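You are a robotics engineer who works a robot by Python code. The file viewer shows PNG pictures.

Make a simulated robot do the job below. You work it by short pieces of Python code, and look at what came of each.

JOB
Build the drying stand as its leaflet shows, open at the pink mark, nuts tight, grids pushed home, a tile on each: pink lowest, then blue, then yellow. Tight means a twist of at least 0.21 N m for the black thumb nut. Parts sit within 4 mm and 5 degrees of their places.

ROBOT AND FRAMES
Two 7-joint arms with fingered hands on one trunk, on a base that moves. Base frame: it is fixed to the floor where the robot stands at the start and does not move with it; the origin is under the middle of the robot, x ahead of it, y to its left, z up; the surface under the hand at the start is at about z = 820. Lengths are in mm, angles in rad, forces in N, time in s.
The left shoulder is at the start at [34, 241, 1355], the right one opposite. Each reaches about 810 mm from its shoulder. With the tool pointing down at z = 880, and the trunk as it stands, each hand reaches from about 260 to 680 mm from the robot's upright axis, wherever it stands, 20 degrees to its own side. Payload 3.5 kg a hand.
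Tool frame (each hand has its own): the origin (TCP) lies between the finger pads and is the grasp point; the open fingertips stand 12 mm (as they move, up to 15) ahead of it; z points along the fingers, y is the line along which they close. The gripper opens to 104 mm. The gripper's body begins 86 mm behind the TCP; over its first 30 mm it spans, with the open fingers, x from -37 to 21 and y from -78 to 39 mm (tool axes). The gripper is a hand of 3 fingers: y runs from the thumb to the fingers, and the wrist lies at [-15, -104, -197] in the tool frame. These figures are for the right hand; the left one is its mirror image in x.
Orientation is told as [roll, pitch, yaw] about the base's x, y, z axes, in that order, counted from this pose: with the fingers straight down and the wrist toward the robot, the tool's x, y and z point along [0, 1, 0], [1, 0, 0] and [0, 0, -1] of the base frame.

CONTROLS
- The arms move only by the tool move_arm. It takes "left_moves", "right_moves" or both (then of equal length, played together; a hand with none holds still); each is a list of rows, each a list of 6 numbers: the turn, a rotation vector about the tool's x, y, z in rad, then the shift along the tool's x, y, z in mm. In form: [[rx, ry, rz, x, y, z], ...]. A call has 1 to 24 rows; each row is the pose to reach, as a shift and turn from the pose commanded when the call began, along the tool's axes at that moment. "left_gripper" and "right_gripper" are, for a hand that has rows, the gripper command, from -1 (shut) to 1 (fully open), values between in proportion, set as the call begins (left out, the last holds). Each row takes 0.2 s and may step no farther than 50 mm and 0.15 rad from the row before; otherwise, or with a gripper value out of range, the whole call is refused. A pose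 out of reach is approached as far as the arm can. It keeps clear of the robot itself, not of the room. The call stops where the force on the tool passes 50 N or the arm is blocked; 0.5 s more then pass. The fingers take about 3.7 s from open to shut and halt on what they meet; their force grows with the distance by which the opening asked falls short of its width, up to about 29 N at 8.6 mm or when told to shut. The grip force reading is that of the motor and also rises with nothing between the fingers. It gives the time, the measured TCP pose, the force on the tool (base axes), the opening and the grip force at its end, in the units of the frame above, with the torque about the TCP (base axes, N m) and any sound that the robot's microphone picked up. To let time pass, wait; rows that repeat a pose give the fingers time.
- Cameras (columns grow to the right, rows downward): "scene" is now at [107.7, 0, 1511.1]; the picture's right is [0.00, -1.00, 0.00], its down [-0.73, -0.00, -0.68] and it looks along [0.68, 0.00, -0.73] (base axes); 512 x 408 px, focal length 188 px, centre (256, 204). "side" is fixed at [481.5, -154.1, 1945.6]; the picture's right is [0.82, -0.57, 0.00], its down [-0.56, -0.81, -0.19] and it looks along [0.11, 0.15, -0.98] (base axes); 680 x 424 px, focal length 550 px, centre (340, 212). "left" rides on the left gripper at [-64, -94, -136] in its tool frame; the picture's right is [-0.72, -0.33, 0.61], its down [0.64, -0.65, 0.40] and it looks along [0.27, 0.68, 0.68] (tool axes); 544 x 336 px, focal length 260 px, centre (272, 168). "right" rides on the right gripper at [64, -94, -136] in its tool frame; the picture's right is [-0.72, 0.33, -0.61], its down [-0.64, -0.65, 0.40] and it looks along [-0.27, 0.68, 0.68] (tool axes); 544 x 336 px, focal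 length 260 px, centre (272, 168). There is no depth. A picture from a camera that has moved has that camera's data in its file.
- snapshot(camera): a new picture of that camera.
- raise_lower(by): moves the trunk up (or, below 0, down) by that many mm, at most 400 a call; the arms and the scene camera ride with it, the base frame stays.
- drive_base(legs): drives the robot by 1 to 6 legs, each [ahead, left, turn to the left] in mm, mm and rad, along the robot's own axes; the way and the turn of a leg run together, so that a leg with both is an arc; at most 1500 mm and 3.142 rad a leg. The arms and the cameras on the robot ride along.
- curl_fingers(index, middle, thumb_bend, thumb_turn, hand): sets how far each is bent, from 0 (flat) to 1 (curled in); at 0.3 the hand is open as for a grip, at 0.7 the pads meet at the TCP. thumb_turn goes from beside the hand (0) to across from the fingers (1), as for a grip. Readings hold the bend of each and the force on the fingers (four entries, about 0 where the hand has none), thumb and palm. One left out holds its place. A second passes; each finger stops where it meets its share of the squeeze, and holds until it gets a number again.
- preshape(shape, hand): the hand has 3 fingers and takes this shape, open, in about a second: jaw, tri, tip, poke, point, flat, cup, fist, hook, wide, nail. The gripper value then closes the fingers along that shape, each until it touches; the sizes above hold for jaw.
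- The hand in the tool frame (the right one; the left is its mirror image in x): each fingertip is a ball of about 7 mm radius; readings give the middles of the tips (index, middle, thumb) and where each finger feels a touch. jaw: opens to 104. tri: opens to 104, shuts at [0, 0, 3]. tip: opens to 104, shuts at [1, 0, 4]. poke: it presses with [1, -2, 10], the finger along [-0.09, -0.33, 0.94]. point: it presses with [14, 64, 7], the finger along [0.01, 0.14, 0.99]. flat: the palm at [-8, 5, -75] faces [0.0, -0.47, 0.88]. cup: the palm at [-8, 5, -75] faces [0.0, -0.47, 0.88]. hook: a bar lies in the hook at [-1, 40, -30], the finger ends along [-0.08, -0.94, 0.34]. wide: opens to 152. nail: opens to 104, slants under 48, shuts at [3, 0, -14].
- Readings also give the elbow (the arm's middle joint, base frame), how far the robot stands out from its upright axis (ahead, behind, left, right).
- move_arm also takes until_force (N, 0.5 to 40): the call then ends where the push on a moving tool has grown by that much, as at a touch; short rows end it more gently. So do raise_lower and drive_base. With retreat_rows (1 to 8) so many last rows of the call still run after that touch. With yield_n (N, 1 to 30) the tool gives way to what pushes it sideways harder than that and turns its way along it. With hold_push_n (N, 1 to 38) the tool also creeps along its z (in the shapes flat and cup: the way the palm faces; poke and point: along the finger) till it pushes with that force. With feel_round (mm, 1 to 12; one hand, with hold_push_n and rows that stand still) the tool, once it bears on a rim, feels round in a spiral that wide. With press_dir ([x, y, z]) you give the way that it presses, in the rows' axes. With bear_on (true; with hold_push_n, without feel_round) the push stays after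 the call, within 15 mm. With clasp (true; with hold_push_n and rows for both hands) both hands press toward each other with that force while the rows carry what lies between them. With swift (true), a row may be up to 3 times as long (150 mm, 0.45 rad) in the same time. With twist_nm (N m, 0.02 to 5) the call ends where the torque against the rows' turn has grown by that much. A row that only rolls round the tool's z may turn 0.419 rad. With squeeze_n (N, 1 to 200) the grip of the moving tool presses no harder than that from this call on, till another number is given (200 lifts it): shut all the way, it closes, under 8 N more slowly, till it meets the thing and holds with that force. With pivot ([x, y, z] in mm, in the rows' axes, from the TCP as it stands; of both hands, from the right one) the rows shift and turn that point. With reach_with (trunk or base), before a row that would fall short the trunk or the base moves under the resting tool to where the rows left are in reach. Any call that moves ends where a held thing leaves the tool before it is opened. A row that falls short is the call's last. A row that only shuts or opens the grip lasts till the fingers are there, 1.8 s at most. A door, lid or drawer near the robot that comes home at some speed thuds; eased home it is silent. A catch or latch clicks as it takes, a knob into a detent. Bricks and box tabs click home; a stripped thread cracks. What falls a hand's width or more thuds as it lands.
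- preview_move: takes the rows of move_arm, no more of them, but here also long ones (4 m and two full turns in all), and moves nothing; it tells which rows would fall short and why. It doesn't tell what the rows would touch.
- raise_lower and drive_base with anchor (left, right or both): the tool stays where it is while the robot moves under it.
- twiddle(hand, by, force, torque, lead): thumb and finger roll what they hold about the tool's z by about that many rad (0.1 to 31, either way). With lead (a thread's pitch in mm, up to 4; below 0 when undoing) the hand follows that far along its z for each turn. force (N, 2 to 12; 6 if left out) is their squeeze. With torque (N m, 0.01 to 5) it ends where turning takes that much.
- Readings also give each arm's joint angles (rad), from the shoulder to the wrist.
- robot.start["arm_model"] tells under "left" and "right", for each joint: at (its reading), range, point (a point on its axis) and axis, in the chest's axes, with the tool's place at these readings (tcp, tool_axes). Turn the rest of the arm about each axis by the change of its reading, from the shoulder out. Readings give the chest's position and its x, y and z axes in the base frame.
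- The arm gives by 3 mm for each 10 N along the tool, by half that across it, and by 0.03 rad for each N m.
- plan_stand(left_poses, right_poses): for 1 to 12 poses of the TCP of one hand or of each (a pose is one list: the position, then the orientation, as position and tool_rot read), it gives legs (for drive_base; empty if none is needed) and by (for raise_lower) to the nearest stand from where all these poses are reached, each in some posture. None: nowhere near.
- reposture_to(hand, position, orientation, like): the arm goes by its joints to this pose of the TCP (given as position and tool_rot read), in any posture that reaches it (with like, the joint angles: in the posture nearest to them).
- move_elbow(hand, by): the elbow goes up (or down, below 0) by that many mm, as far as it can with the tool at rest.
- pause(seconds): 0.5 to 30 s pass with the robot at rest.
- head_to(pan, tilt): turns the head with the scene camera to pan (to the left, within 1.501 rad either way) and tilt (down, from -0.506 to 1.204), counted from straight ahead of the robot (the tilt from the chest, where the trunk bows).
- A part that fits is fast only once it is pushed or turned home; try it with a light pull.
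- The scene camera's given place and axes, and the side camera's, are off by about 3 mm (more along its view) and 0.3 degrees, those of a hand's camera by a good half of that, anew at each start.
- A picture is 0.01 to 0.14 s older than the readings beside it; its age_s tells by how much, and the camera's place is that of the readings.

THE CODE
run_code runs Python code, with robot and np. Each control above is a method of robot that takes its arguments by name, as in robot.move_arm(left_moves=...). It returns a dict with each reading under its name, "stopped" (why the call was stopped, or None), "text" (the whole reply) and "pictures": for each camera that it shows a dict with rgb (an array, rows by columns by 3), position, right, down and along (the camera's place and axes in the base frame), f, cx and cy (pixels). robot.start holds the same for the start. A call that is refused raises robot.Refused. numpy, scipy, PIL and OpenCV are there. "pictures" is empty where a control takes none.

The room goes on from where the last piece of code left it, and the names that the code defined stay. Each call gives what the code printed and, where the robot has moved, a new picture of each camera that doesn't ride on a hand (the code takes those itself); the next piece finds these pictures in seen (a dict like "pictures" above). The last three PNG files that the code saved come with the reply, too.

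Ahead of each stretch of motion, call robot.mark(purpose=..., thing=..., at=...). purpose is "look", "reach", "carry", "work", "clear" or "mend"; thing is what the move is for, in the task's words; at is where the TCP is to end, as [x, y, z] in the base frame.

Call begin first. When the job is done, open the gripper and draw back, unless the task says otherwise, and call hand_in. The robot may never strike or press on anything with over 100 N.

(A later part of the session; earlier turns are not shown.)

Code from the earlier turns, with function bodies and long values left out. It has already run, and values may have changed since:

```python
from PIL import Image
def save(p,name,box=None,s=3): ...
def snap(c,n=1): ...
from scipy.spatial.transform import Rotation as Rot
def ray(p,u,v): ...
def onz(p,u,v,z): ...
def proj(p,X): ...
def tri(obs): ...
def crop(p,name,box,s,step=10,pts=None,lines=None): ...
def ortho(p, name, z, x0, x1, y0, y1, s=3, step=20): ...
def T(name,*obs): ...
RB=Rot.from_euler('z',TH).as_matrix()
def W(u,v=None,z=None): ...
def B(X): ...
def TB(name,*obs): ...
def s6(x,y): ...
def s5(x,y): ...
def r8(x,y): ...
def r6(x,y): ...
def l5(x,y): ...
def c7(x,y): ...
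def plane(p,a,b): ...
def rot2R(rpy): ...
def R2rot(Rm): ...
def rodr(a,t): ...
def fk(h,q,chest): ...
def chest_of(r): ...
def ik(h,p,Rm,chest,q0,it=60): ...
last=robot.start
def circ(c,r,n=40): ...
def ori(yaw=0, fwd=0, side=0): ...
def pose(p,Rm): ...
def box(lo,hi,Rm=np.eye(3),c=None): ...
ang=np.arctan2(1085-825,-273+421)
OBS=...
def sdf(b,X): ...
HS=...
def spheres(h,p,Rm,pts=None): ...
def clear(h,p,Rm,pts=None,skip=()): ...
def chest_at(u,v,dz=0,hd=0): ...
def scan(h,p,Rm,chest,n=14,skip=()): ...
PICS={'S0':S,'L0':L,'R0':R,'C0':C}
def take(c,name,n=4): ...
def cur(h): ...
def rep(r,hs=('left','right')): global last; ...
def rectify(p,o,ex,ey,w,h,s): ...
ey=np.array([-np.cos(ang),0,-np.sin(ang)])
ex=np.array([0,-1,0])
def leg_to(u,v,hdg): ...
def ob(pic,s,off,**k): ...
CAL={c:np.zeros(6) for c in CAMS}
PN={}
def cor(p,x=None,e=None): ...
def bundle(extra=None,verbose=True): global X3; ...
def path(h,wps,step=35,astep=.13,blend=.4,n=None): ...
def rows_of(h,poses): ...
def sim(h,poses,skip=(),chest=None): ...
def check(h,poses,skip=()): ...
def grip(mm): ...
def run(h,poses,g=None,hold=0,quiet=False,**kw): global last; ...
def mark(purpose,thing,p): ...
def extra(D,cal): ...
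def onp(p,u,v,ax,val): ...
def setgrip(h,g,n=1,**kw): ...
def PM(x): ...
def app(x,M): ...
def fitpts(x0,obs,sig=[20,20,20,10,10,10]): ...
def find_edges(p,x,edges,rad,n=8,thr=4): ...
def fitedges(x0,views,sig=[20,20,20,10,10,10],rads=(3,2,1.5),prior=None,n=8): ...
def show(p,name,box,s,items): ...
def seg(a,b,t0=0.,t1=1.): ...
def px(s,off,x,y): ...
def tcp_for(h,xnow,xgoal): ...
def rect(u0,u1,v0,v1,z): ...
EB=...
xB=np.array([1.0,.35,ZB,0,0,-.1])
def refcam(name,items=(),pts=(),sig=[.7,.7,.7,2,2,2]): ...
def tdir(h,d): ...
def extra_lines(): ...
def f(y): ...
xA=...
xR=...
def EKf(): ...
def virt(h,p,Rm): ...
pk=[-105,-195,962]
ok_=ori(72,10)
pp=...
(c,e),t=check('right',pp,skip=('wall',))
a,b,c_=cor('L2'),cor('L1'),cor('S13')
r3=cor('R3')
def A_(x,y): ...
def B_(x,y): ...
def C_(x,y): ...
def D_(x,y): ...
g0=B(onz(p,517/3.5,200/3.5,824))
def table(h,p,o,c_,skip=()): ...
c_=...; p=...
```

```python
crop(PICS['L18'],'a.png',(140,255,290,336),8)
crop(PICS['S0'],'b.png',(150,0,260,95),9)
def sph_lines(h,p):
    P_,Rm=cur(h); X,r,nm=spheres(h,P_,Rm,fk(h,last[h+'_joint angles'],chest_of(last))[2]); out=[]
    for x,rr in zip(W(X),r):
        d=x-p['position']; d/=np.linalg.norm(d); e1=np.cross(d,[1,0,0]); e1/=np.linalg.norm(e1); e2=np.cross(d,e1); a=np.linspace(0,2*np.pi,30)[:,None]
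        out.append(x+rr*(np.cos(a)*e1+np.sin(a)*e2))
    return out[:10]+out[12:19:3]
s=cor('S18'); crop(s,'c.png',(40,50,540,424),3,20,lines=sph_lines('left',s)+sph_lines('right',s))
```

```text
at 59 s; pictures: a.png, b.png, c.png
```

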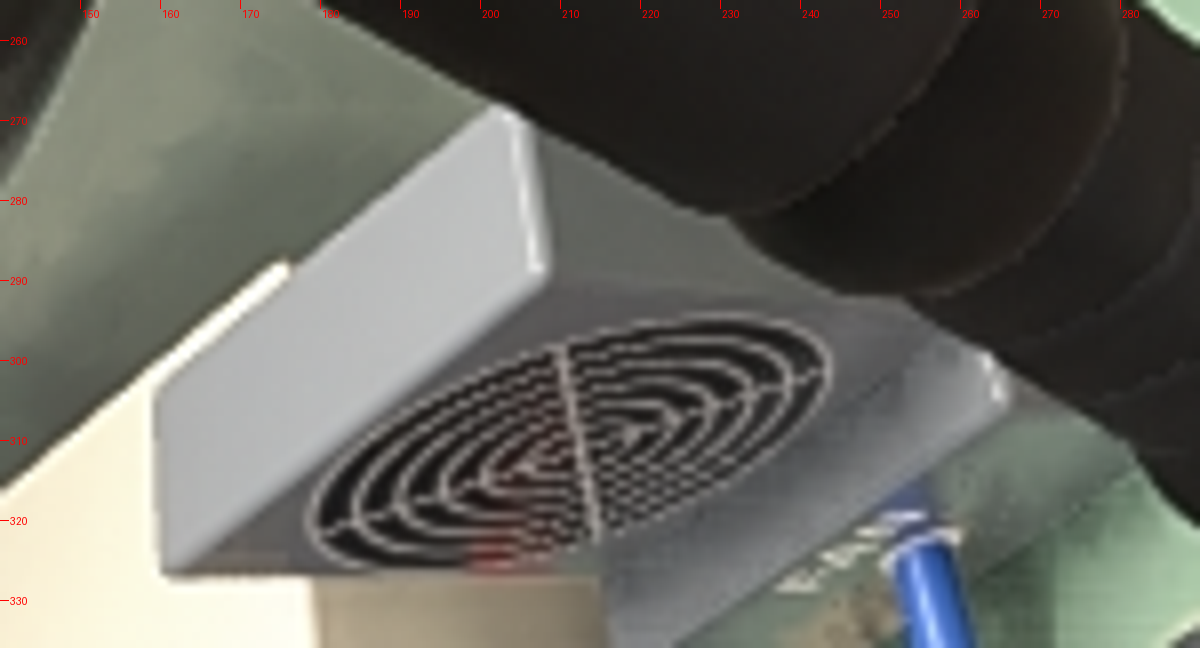

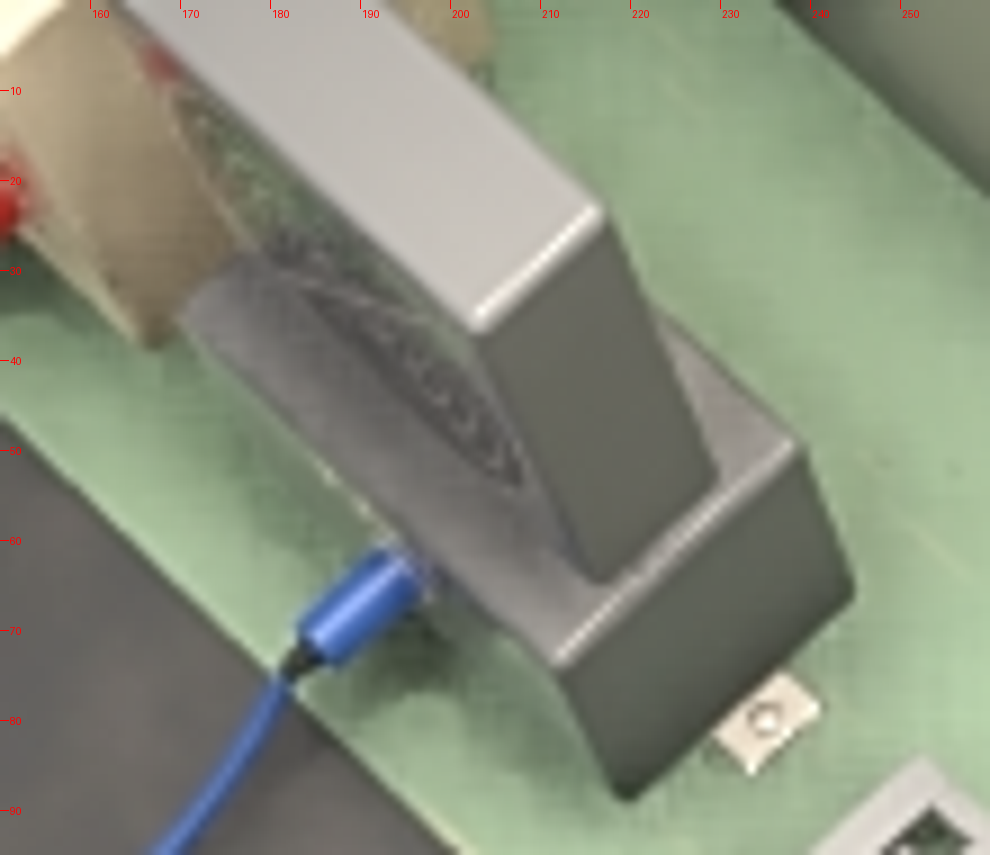

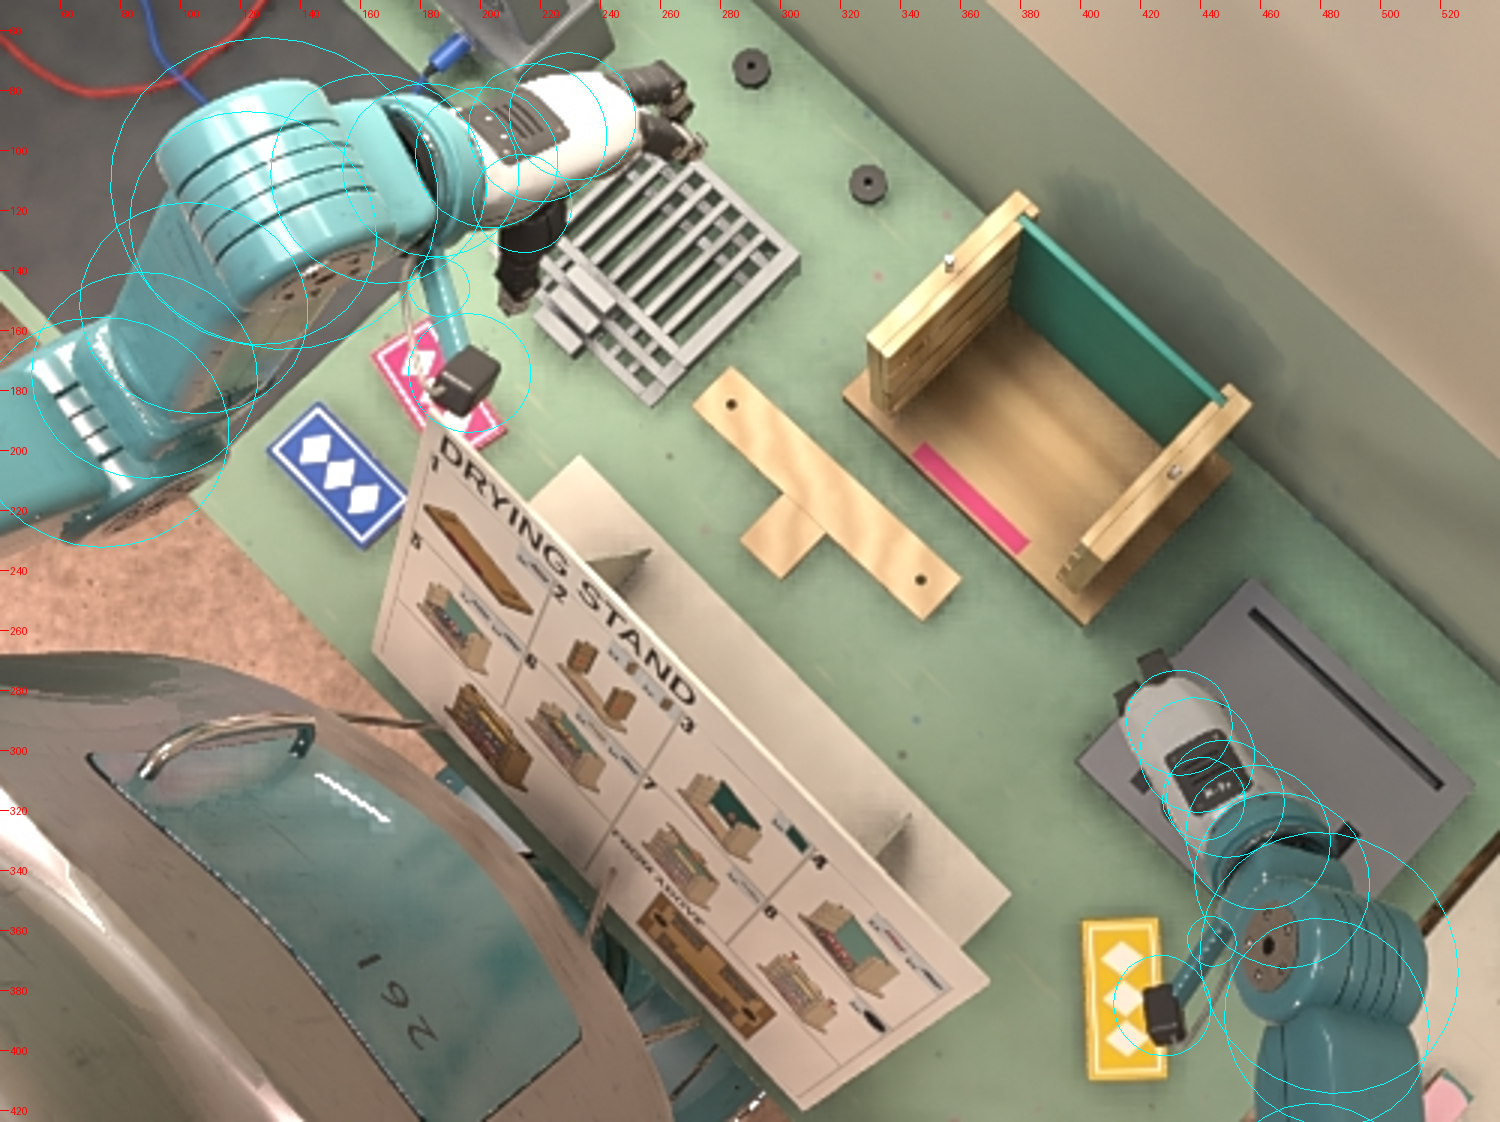

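```python
f1=TB('fanF',(cor('S0'),*px(9,(150,0),478,333)),(cor('L18'),*px(8,(140,255),549,276)))
f2=TB('fanB',(cor('S0'),*px(9,(150,0),607,214)),(cor('L18'),*px(8,(140,255),520,105)))
OBS['fan']=box([f1[0]-2,f1[1]-2,820],[f2[0]+2,540,f1[2]+2]); OBS['fanfoot']=box([-78,412,820],[-3,550,895])
HS[0,3]=52;HS[1,3]=39;HS[2,3]=34;HS[6]=[67,-100,-142,16]
_sp=spheres
def spheres(h,p,Rm,pts=None):
    X,r,nm=_sp(h,p,Rm,pts)
    if pts is not None: r[13:19]=42
    return X,r,nm
OBS['sideA']=box([-64.5,76.5,843],[66.5,96.5,1001.5]);OBS['sideB']=box([-64.5,-96.5,843],[66.5,-76.5,1001.5])
OBS['studA']=box([-2,87,1000],[4,93,1022]);OBS['studB']=box([-2,-93,1000],[4,-87,1022])
OBS['leaflet']=box([-151,-212,-2],[151,212,2],Rot.from_euler('z',-.7,degrees=True).as_matrix()@Rot.from_euler('y',-ang).as_matrix(),[-347,8,956.5])
def simseq(h,q,wps,chest,n=8,skip=()):
    q=np.array(q,float); x,Rx,_,_=fk(h,q,chest); a=(x,Rx)
    for p,Rm in wps:
        b=(W(np.array(p,float)),Rm); worst=(1e9,); me=0
        for t in np.linspace(0,1,n+1)[1:]:
            P_=a[0]+(b[0]-a[0])*t; R_=Rot.from_rotvec(Rot.from_matrix(b[1]@a[1].T).as_rotvec()*t).as_matrix()@a[1]
            q,e,pts=ik(h,P_,R_,chest,q); me=max(me,e); c=clear(h,P_,R_,pts,skip)
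            if c[0]<worst[0]: worst=c
        print('  ',np.array(p),'worst',worst,'end',c,'err',round(me),'q',q,'elbow z',round(pts[3][2])); a=b
    return q
def swivel(h,q,chest,dz):
    q=np.array(q,float); x,Rx,pts,axs=fk(h,q,chest); z0=pts[3][2]
    for k in range(300):
        x_,_,pts,axs=fk(h,q,chest)
        if (pts[3][2]-z0-dz)*np.sign(dz)>=0: break
        nv=np.linalg.svd(np.vstack([np.cross(axs,x_-pts).T/300,axs.T]))[2][-1]
        s=np.sign((fk(h,q+.01*nv,chest)[2][3][2]-pts[3][2])*dz); q,e,_=ik(h,x,Rx,chest,q+.02*s*nv)
    return q
c_=chest_of(last)
oG=ori(-93,-4)
q=simseq('left',last['left_joint angles'],[([-150,285,1050],ori(-70,0)),([-143,289,905],oG)],c_)
for up in (0,40,70):
    print('up',up); q2=swivel('left',q,c_,up) if up else q
    simseq('left',q2,[([-143,289,851],oG),([-160,285,875],oG),([-190,200,875],oG),([-188,0,875],oG),([-135,0,875],oG)],c_)
Image.fromarray(rectify(cor('S18'),np.array([-273,218,1087])+ex*240+ey*205,ex,ey,150,95,9)).save('a.png')
```

```text
fanF [ -56.97  423.51 1019.34] [array([-0., -0.]), array([ 0., -0.])]
fanB [ -20.41  425.74 1016.98] [array([-0.4, -0.1]), array([ 0.2, -0.4])]
   [-150  285 1050] worst (110, 'leaflet', 'fore') end (123, 'leaflet', 'h3') err 0 q [ 0.24  0.56 -0.06  1.82  1.15 -1.6  -0.91] elbow z 1161
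   [-143  289  905] worst (46, 'fan', 'wrist') end (46, 'fan', 'wrist') err 0 q [ 0.45  0.44 -0.3   1.08  1.17 -1.53 -1.63] elbow z 1164
up 0
   [-143  289  851] worst (11, 'fan', 'wrist') end (11, 'fan', 'wrist') err 0 q [ 0.52  0.37 -0.32  0.76  1.15 -1.41 -1.83] elbow z 1168
   [-160  285  875] worst (14, 'fan', 'wrist') end (37, 'fan', 'wrist') err 0 q [ 0.4   0.43 -0.3   1.05  1.16 -1.47 -1.69] elbow z 1156
   [-190  200  875] worst (44, 'fan', 'wrist') end (63, 'leaflet', 'fore') err 0 q [ 0.27  0.34 -0.36  1.31  1.07 -1.41 -1.46] elbow z 1133
   [-188    0  875] worst (-31, 'leaflet', 'fore') end (-30, 'leaflet', 'fore') err 0 q [ 0.38 -0.04 -0.57  1.13  0.8  -1.24 -1.21] elbow z 1131
   [-135    0  875] worst (-27, 'leaflet', 'fore') end (1, 'leaflet', 'fore') err 0 q [ 0.59 -0.12 -0.53  0.77  0.86 -1.18 -1.36] elbow z 1166
up 40
   [-143  289  851] worst (11, 'fan', 'wrist') end (11, 'fan', 'wrist') err 0 q [ 0.63  0.51 -0.83  0.76  1.6  -1.22 -1.8 ] elbow z 1191
   [-160  285  875] worst (14, 'fan', 'wrist') end (37, 'fan', 'wrist') err 0 q [ 0.55  0.63 -0.83  1.05  1.59 -1.21 -1.63] elbow z 1193
   [-190  200  875] worst (44, 'fan', 'wrist') end (71, 'gusL', 'h3') err 0 q [ 0.48  0.6  -0.9   1.31  1.46 -1.09 -1.35] elbow z 1177
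   [-188    0  875] worst (-11, 'leaflet', 'fore') end (-10, 'leaflet', 'fore') err 0 q [ 0.59  0.16 -1.06  1.13  1.18 -0.99 -1.03] elbow z 1157
   [-135    0  875] worst (-6, 'leaflet', 'fore') end (10, 'sideA', 'j7') err 0 q [ 0.72  0.02 -1.    0.77  1.29 -1.01 -1.26] elbow z 1182
up 70
   [-143  289  851] worst (11, 'fan', 'wrist') end (11, 'fan', 'wrist') err 0 q [ 0.74  0.57 -1.18  0.76  1.89 -1.1  -1.82] elbow z 1209
   [-160  285  875] worst (14, 'fan', 'wrist') end (37, 'fan', 'wrist') err 0 q [ 0.71  0.71 -1.2   1.05  1.87 -1.05 -1.66] elbow z 1221
   [-190  200  875] worst (44, 'fan', 'wrist') end (71, 'gusL', 'h3') err 0 q [ 0.69  0.69 -1.29  1.31  1.71 -0.89 -1.36] elbow z 1212
   [-188    0  875] worst (13, 'leaflet', 'fore') end (13, 'leaflet', 'fore') err 0 q [ 0.77  0.22 -1.42  1.13  1.45 -0.79 -0.96] elbow z 1188
   [-135    0  875] worst (10, 'sideA', 'j7') end (10, 'sideA', 'j7') err 0 q [ 0.83  0.07 -1.33  0.77  1.6  -0.87 -1.24] elbow z 1200
at 59 s; pictures: a.png
```

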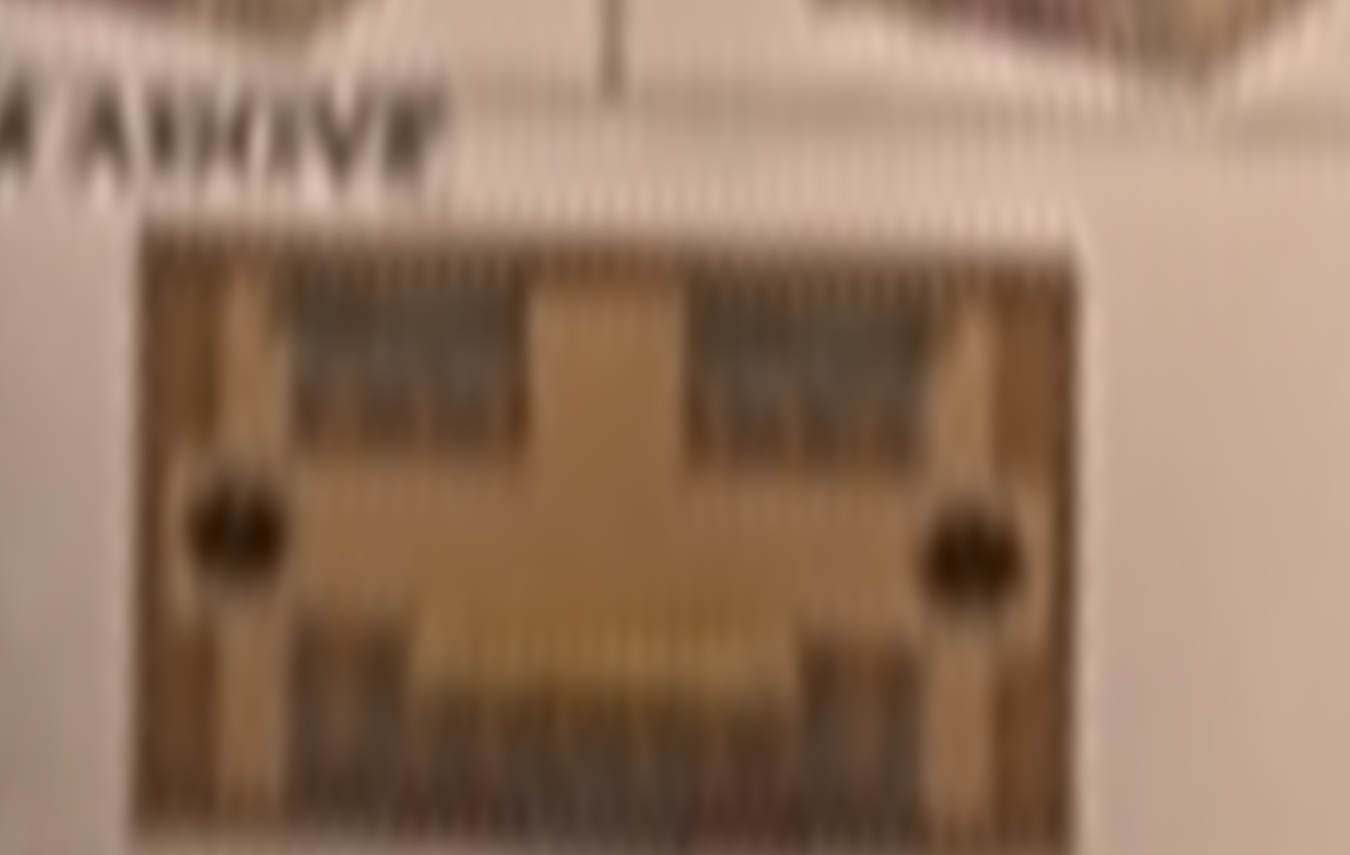

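```python
oG=ori(-92,-3); hv=np.array([-143,289,940.])
q2=swivel('left',q,c_,112); qh,e,_=ik('left',W(hv),oG,c_,q2); print(qh,e)
simseq('left',qh,[([-143,289,851],oG),([-160,285,875],oG),([-190,200,875],oG),([-188,0,875],oG),([-135,0,875],oG),([-152,-22,872],ori(-88,0)),([-70,-20,872],ori(-65,0))],c_)
q0=np.array(last['left_joint angles']); wc=1e9
for t in np.linspace(0,1,9):
    x,Rx,pts,_=fk('left',q0+(qh-q0)*t,c_); cl=clear('left',x,Rx,pts); wc=min(wc,cl[0]); print(B(x).round(),cl,min(round(float(sdf(b,B(x+Rx@np.array(f_))))) for b in OBS.values() for f_ in ([0,66,4],[0,-66,4])))
if wc>30:
    mark('reach','lowest grid',[-143,289,851])
    rep(robot.reposture_to(hand='left',position=[float(a) for a in W(hv)],orientation=[float(a) for a in R2rot(oG)],like=[float(a) for a in qh]))
    take('left','L19'); crop(cor('L19'),'a.png',(0,0,544,336),2.7,20)
```

```text
[ 1.13  0.85 -1.79  1.26  2.25 -0.87 -1.63] 0.06836132618536106
   [-143  289  851] worst (15, 'fan', 'wrist') end (15, 'fan', 'wrist') err 0 q [ 0.92  0.62 -1.7   0.81  2.36 -0.92 -1.91] elbow z 1238
   [-160  285  875] worst (18, 'fan', 'wrist') end (41, 'fan', 'wrist') err 0 q [ 0.98  0.75 -1.75  1.08  2.3  -0.82 -1.78] elbow z 1262
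   [-190  200  875] worst (49, 'fan', 'wrist') end (70, 'gusL', 'h3') err 0 q [ 1.03  0.69 -1.89  1.33  2.16 -0.58 -1.49] elbow z 1264
   [-188    0  875] worst (37, 'leaflet', 'cam') end (39, 'leaflet', 'cam') err 0 q [ 1.11  0.17 -2.06  1.16  2.05 -0.4  -1.02] elbow z 1253
   [-135    0  875] worst (13, 'sideA', 'j7') end (13, 'sideA', 'j7') err 0 q [ 1.04  0.08 -1.88  0.82  2.16 -0.62 -1.29] elbow z 1237
   [-152  -22  872] worst (17, 'sideA', 'j7') end (44, 'sideA', 'j7') err 0 q [ 1.09  0.08 -2.03  0.99  2.06 -0.39 -1.02] elbow z 1247
   [-70 -20 872] worst (2, 'sideA', 'j7') end (2, 'sideA', 'j7') err 0 q [ 1.07 -0.05 -2.04  0.66  2.13 -0.32 -0.79] elbow z 1243
[-142.  202. 1158.] (94, 'leaflet', 'fore') 90
[-138.  149. 1135.] (93, 'leaflet', 'fore') 89
[-150.  115. 1100.] (99, 'leaflet', 'fore') 86
[-172.  103. 1061.] (83, 'leaflet', 'thumb') 87
[-192.  111. 1024.] (60, 'leaflet', 'h3') 98
[-204.  135.  994.] (51, 'leaflet', 'h3') 72
[-201.  170.  970.] (64, 'leaflet', 'h3') 48
[-179.  219.  952.] (88, 'leaflet', 'h2') 72
[-143.  289.  940.] (72, 'fan', 'j7') 94
t 62.0 stopped None chest [-539.1    23.38 1405.4 ] []
  left tcp [-142.15  289.44  940.5 ] rpy [ -0.    3.1 -92.1] F [ 0.16  0.27 -0.7 ] T [-0.04  0.01 -0.01] gap 103.7 gf 0.0 ff [0.0, 0.1, 0.1, 0.1, 0.1, 0.1]
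    q [1.126, 0.848, -1.775, 1.251, 2.244, -0.873, -1.63] elbow [-325.71  473.29 1301.8 ] clear (71, 'fan', 'j7')
  right tcp [-105.81 -195.16  963.5 ] rpy [-0.01 -9.76 71.75] F [ 0.39  1.45 -0.8 ] T [ 0.01  0.02 -0.01] gap 16.3 gf 0.0 ff [0.0, 0.0, 0.0, 0.0, 0.0, 0.0]
    q [0.824, 0.934, -1.339, 1.593, 1.552, -0.557, -0.918] elbow [-367.77 -440.77 1268.6 ] clear (65, 'leaflet', 'cam')
at 62 s; pictures: scene, side, a.png
```

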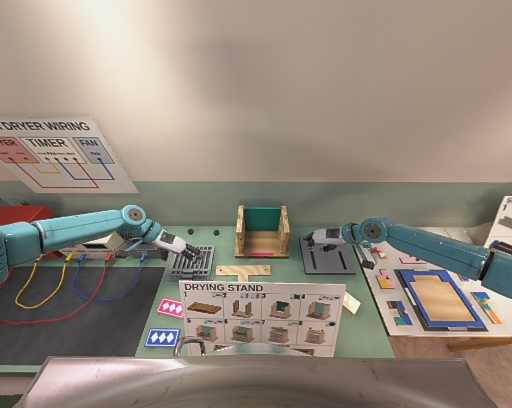

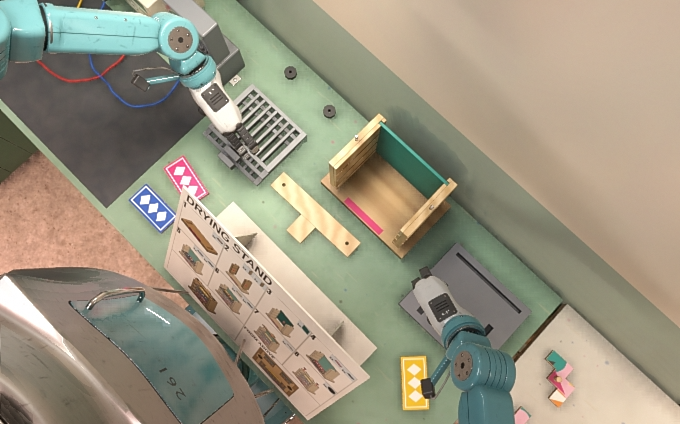

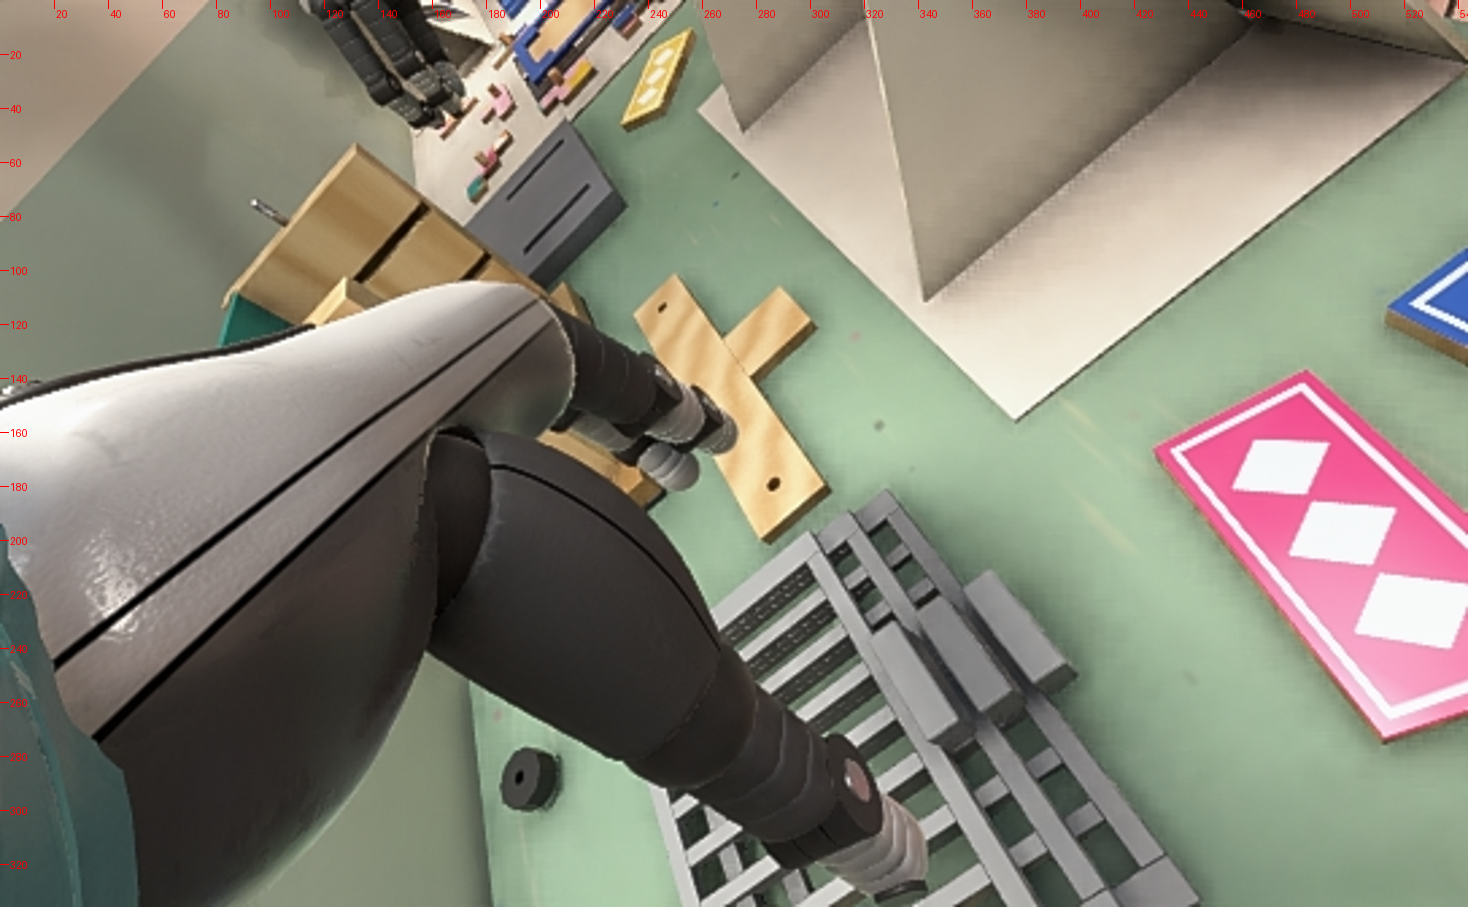

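```python
crop(cor('L19'),'a.png',(280,170,420,300),10)
crop(cor('L19'),'b.png',(170,90,340,310),6,pts=W(np.array([X3[n] for n in X3 if n[0] in 'htnb'])))
print(last['left_fingertips'])
```

```text
[[-6.2, 58.2, 3.1], [11.1, 60.0, 3.5], [-0.5, -58.9, 1.6]]
at 62 s; pictures: a.png, b.png
```

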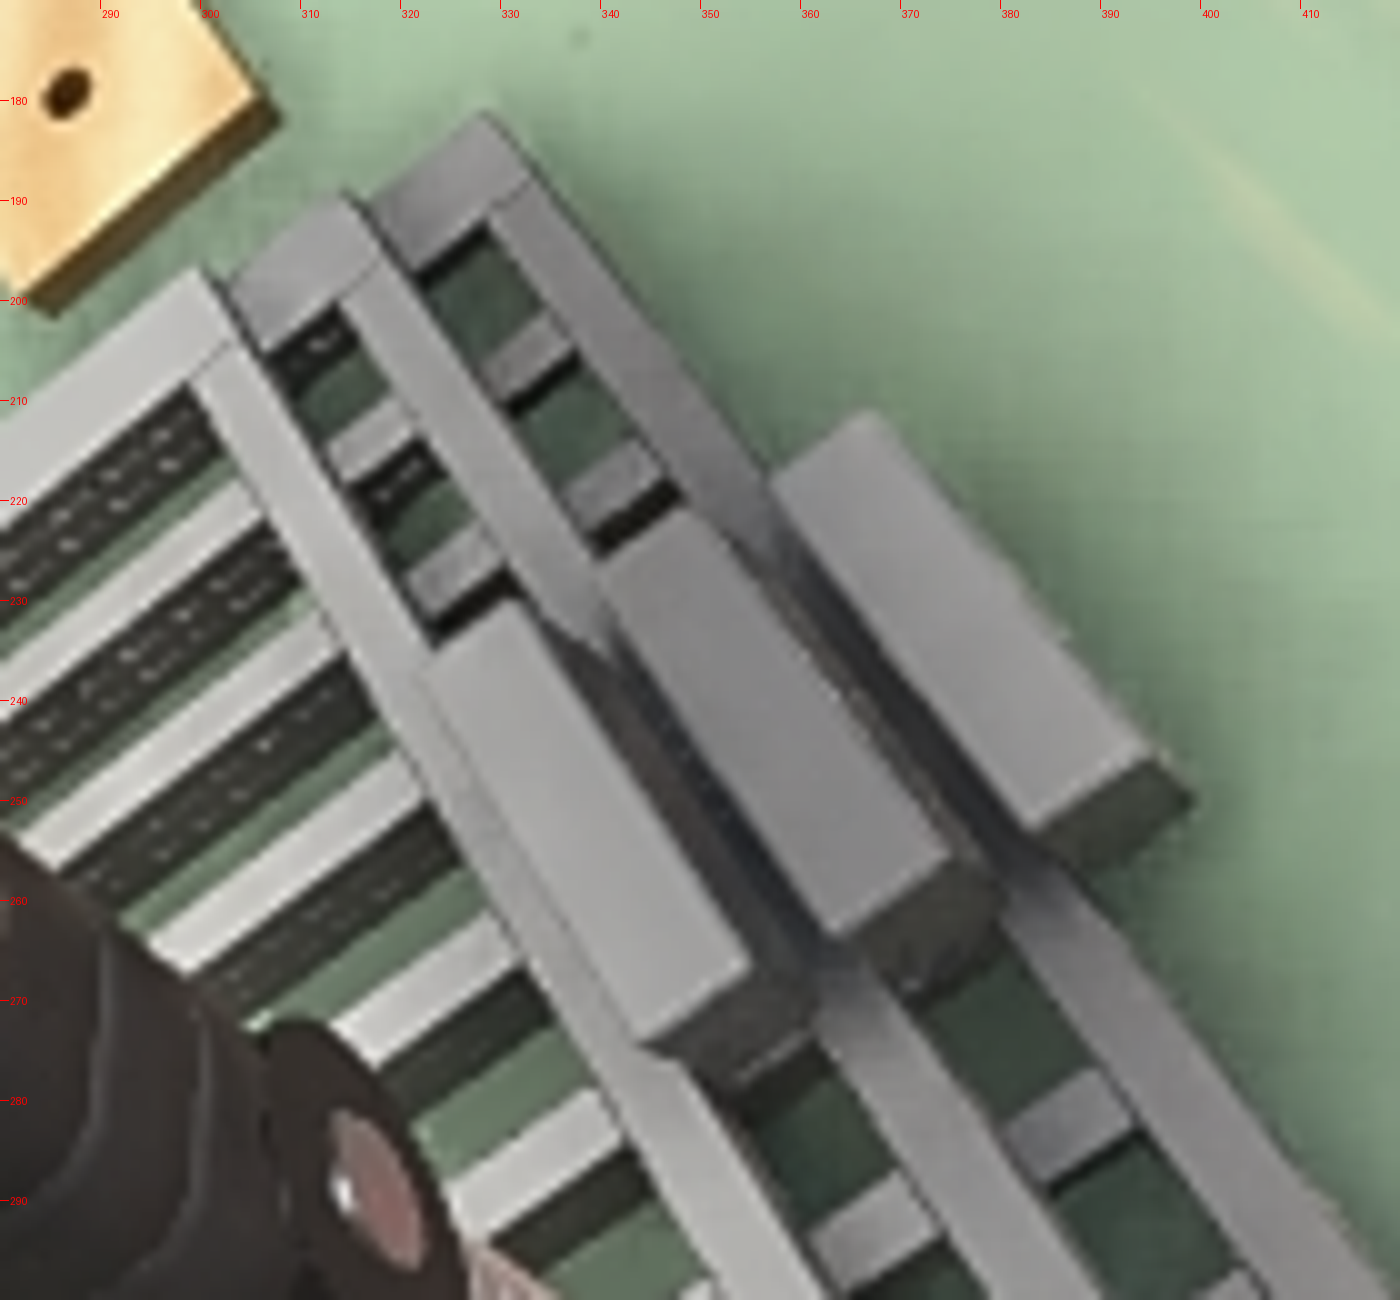

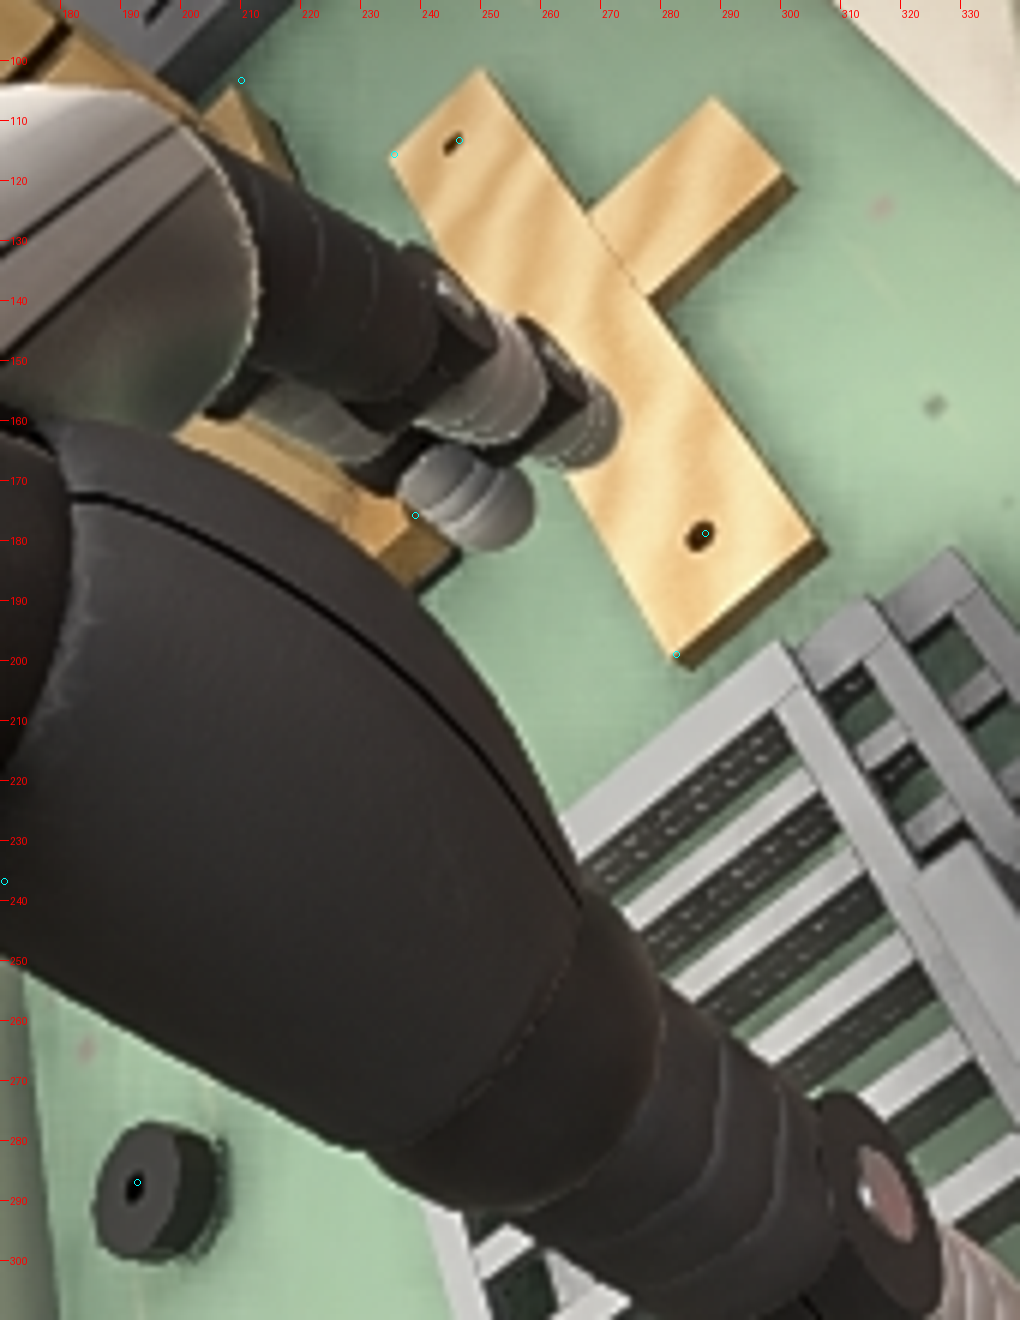

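```python
ob('L19',6,(170,90),hR=(453,143),hL=(700,536),tBR=(387,157),tBL=(672,658),n1=(134,1187),bFR=(236,84),tabR=(713,95),tabL=(783,170),tFR=(483,67),tFL=(815,536))
ob('L19',10,(280,170),g1FR=(197,266),g2FR=(344,189),g3FR=(486,110),H1BR=(417,666),H1FR=(514,594),H1FL=(754,968),H1BL=(636,1047),H2FR=(690,502),H2FL=(953,856),H3FR=(873,404),H3FL=(1153,752))
ob('L2',9,(290,205),g1FR=(1021,634),g2FR=(1103,742),g3FR=(1193,852),H1BR=(688,831),H1FR=(729,895),H1FL=(543,1009),H1BL=(507,941),H2FR=(804,1004),H2FL=(614,1122),H3FR=(884,1121),tFL=(1211,662))
ob('L1',10,(270,175),g1FR=(941,402),g2FR=(1023,478),H1BR=(673,646),H1FR=(717,690),H1FL=(567,846),H2FR=(802,773),H2FL=(647,932),H3FR=(890,858),H3FL=(732,1021),gBL=(50,613))
ob('S0',10,(200,75),g1FR=(684,973),g2FR=(626,1036),g3FR=(568,1103),H1BR=(449,757),H1FR=(414,794),H1FL=(286,673),H2FR=(359,862),H2FL=(229,739),H3FR=(306,928),H3FL=(176,803))
ob('S0',5,(190,50),tabL=(484,901),tabR=(552,967),tFL=(403,677),tFR=(789,1037))
ob('R3',8,(170,20),g1FR=(652,370),g2FR=(598,320),g3FR=(538,271),H1BR=(768,262),H1FR=(741,225),H2FR=(693,168),H3FR=(637,121),gBL=(1018,472),tabL=(285,343),tabR=(190,420),tFR=(106,818),tFL=(565,364))
ob('R18',5,(100,0),hR=(457,527),hL=(586,160),tBR=(501,624),tFR=(364,537),tabR=(311,200),tabL=(357,119),bFL=(712,350),bFR=(567,933),pFR=(626,721),pBR=(665,751),pBL=(719,502),pFL=(687,477),gBR=(836,295))
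X3old=dict(X3); CALold={k:v.copy() for k,v in CAL.items()}
def extra(D,cal):
    r=[]
    for ns,s in [(['aFO','aFI','aBO','aBI','aGI'],.3),(['hL','hR','tBL','tBR','tabL','tabR','tFL','tFR'],.2),(['H1BR','H1FR','H1FL','H1BL'],.2),(['gBR','gBL','g1FR'],.2),(['H2FR','H2FL'],.2),(['H3FR','H3FL'],.2)]:
        z=np.array([D[n][2] for n in ns]); r+=list((z-z.mean())/s)
    return r
import inspect
bundle(extra,False)
for n in X3:
    if n[0] in 'gHhtn' or n in('bFL','bFR','dot','lFR','rFL'): print(n,X3[n],X3[n]-X3old[n] if n in X3old else '')
print(PN['L19'],PN['R18'],PN['R11'])
```

```text
cost 190.37774357129422 557
side [ 0.02 -1.19  0.99  1.48 -1.55 -1.34] [1.92 1.88 1.88 1.91 1.93 1.67]
scene [ 0.82 -0.75 -2.57  0.95 -1.53 -0.35] [2.25 2.15 1.91 2.62 2.69 2.22]
left [-1.34  0.11  3.64  5.04  1.1   0.81] [0.94 0.89 1.11 1.58 1.29 1.15]
right [ 1.29  1.61  1.06 -2.22  0.82  1.62] [0.94 0.59 1.04 1.22 0.92 1.08]
bFL [-73.43 114.01 842.56] [ 0.67 -0.73  0.05]
bFR [ -73.99 -114.51  842.55] [ 0.83 -1.15 -0.08]
lFR [-38.94  83.64 842.81] [ 0.39 -0.68  0.11]
rFL [-39.45 -83.96 842.86] [ 0.2  -0.52  0.15]
hL [-129.55  166.23  829.58] [ 0.58 -0.73  0.15]
hR [-126.73  -13.25  829.61] [ 0.38 -0.45  0.21]
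n1 [ 50.74 209.84 836.89] [ 0.4  -0.83 -0.23]
n2 [ 56.26 332.17 835.57] [ 0.57 -1.01 -0.27]
gBR [-21.26 206.72 838.85] [ 0.26 -0.72  0.4 ]
gBL [-20.9  370.61 838.86] 
dot [  9.69 159.8  821.1 ] [ 0.41 -0.79  0.04]
tBL [-110.95  186.76  829.6 ] [ 0.55 -0.69  0.14]
tBR [-106.43  -32.93  829.53] [ 0.46 -0.51  0.16]
tabR [-192.47   54.45  829.53] 
tabL [-193.05   94.8   829.62] 
tFR [-146.58  -34.33  829.48] 
tFL [-149.98  185.45  829.5 ] 
g1FR [-134.49  206.39  838.69] 
g2FR [-152.33  206.73  832.13] 
g3FR [-170.32  206.26  825.71] 
H1BR [-136.14  269.44  852.42] 
H1FR [-147.5   269.18  852.3 ] 
H1FL [-147.45  308.24  852.34] 
H1BL [-135.49  308.16  852.39] 
H2FR [-165.28  269.38  846.38] 
H2FL [-165.51  308.18  846.41] 
H3FR [-183.34  269.27  839.59] 
H3FL [-183.26  308.27  839.58] 
[-0.04  0.   -0.01  0.61  0.45  0.82] [ 0.05 -0.03  0.12 -0.13 -0.14 -0.34] [ 0.11 -0.62  0.28  1.16  0.61  0.69]
at 62 s; pictures: none, as the robot has not moved
```

```python
sh=np.array([.45,-.65,.05,0,0,0]); xB=xB+sh; xA=xA+sh; xR=xR+sh
pg=np.array([-142.4,288.6,851.5])
pp=path('left',[(pg,oG)],step=13); check('left',pp)
run('left',pp,g=grip(52)); 
def tips(h): p,Rm=cur(h); return B(np.array(last[h+'_fingertips'])@Rm.T+p)
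print(tips('left'))
take('left','L20'); crop(cor('L20'),'a.png',(200,130,380,300),8,pts=W(np.vstack([[X3[n] for n in X3 if n[0] in 'gH'],tips('left')])))
```

```text
left rows 8 worst (15, 'fan', 'wrist', 7) ikerr 0.0 q [ 0.92  0.62 -1.69  0.8   2.35 -0.92 -1.91] elbow [-316.69  415.17 1238.27]
preview: every row is in reach
left fingertips at the last pose, as now bent (base frame): [[506.0, 196.0, 848.0], [522.0, 198.0, 847.0], [492.0, 312.0, 849.0]]
t 64.0 stopped None chest [-539.08   23.47 1405.4 ] []
  left tcp [-143.27  286.91  850.8 ] rpy [ -0.11   3.1  -92.16] F [ 0.75 -0.86  0.3 ] T [-0.01 -0.03  0.  ] gap 51.8 gf 0.1 ff [0.0, 0.0, 0.1, 0.0, 0.0, 0.0]
    q [0.899, 0.616, -1.648, 0.808, 2.307, -0.93, -1.892] elbow [-321.18  414.58 1239.2 ] clear (16, 'fan', 'wrist')
[[-151.01  253.96  847.38]
 [-133.34  254.39  845.92]
 [-142.25  321.08  847.57]]
at 64 s; pictures: scene, side, a.png
```

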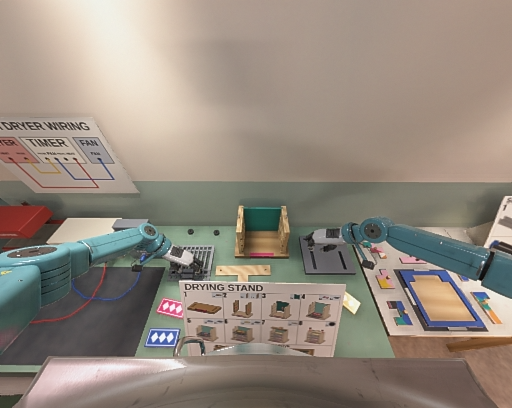

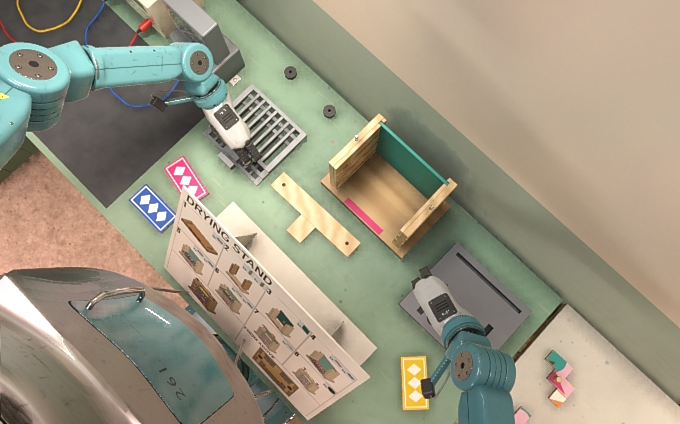

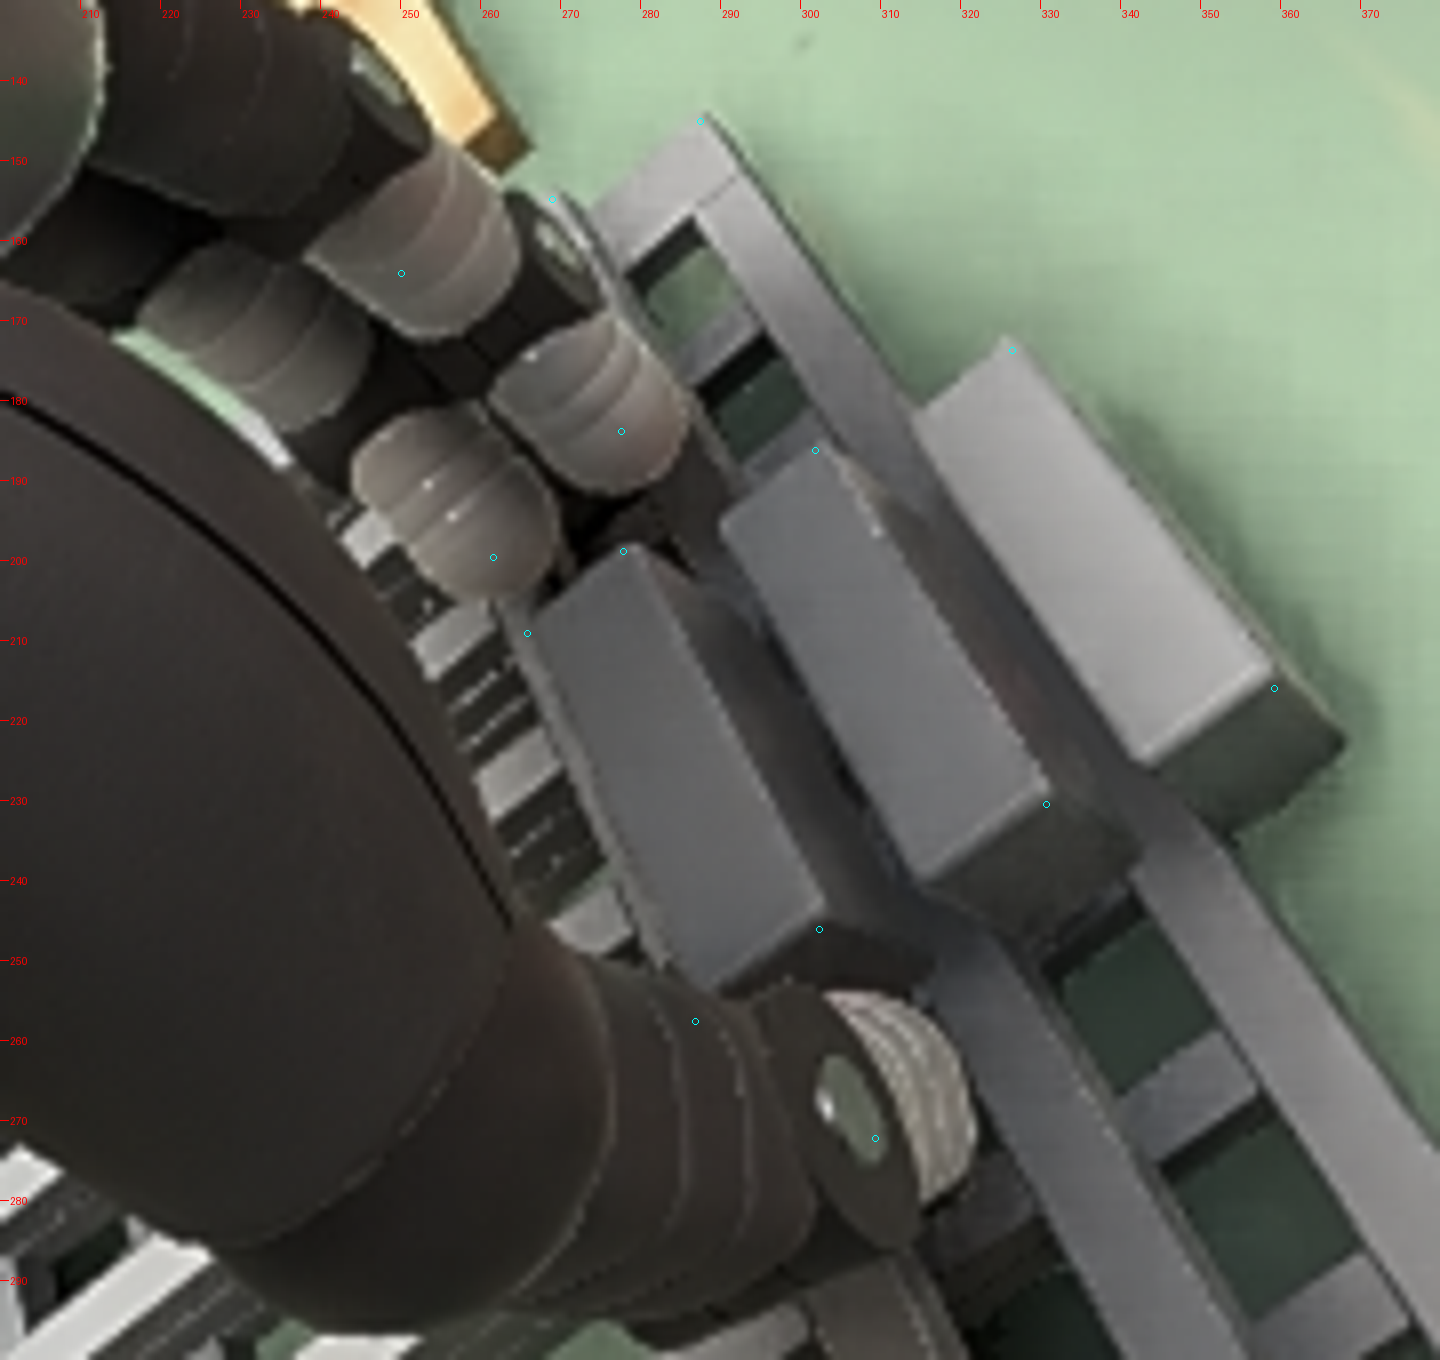

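```python
def touches(h):
    p,Rm=cur(h); return [None if (t is None or len(t)==0) else B(Rm@np.array(t,float)+p).round(1) for t in last.get(h+'_touch',[])]
rep(robot.move_arm(left_moves=[[0,0,0]+tdir('left',[.9,1,.6])]*5,left_gripper=-1,squeeze_n=18),('left',)); print(tips('left'),touches('left'))
take('left','L21'); crop(cor('L21'),'a.png',(200,130,380,300),7,pts=W(np.vstack([[X3[n] for n in X3 if n[0] in 'gH'],tips('left')])))
```

```text
t 65.4 stopped None chest [-538.98   23.46 1405.4 ] []
  left tcp [-142.86  288.46  852.  ] rpy [ -0.12   3.16 -91.98] F [-0.04  0.82 -0.4 ] T [-0.01  0.   -0.02] gap 34.9 gf 18.2 ff [11.1, 5.3, 0.0, 0.1, 16.5, 0.0]
    q [0.899, 0.614, -1.644, 0.799, 2.307, -0.935, -1.895] elbow [-318.26  415.42 1234.  ] clear (15, 'fan', 'wrist')
[[-149.91  263.58  848.84]
 [-133.29  265.5   847.31]
 [-142.08  313.83  848.3 ]] [array([-149.1,  268.2,  847.8]), array([-135.9,  267.9,  847.4]), array([-142.4,  308.6,  849.2])]
at 65 s; pictures: scene, side, a.png
```

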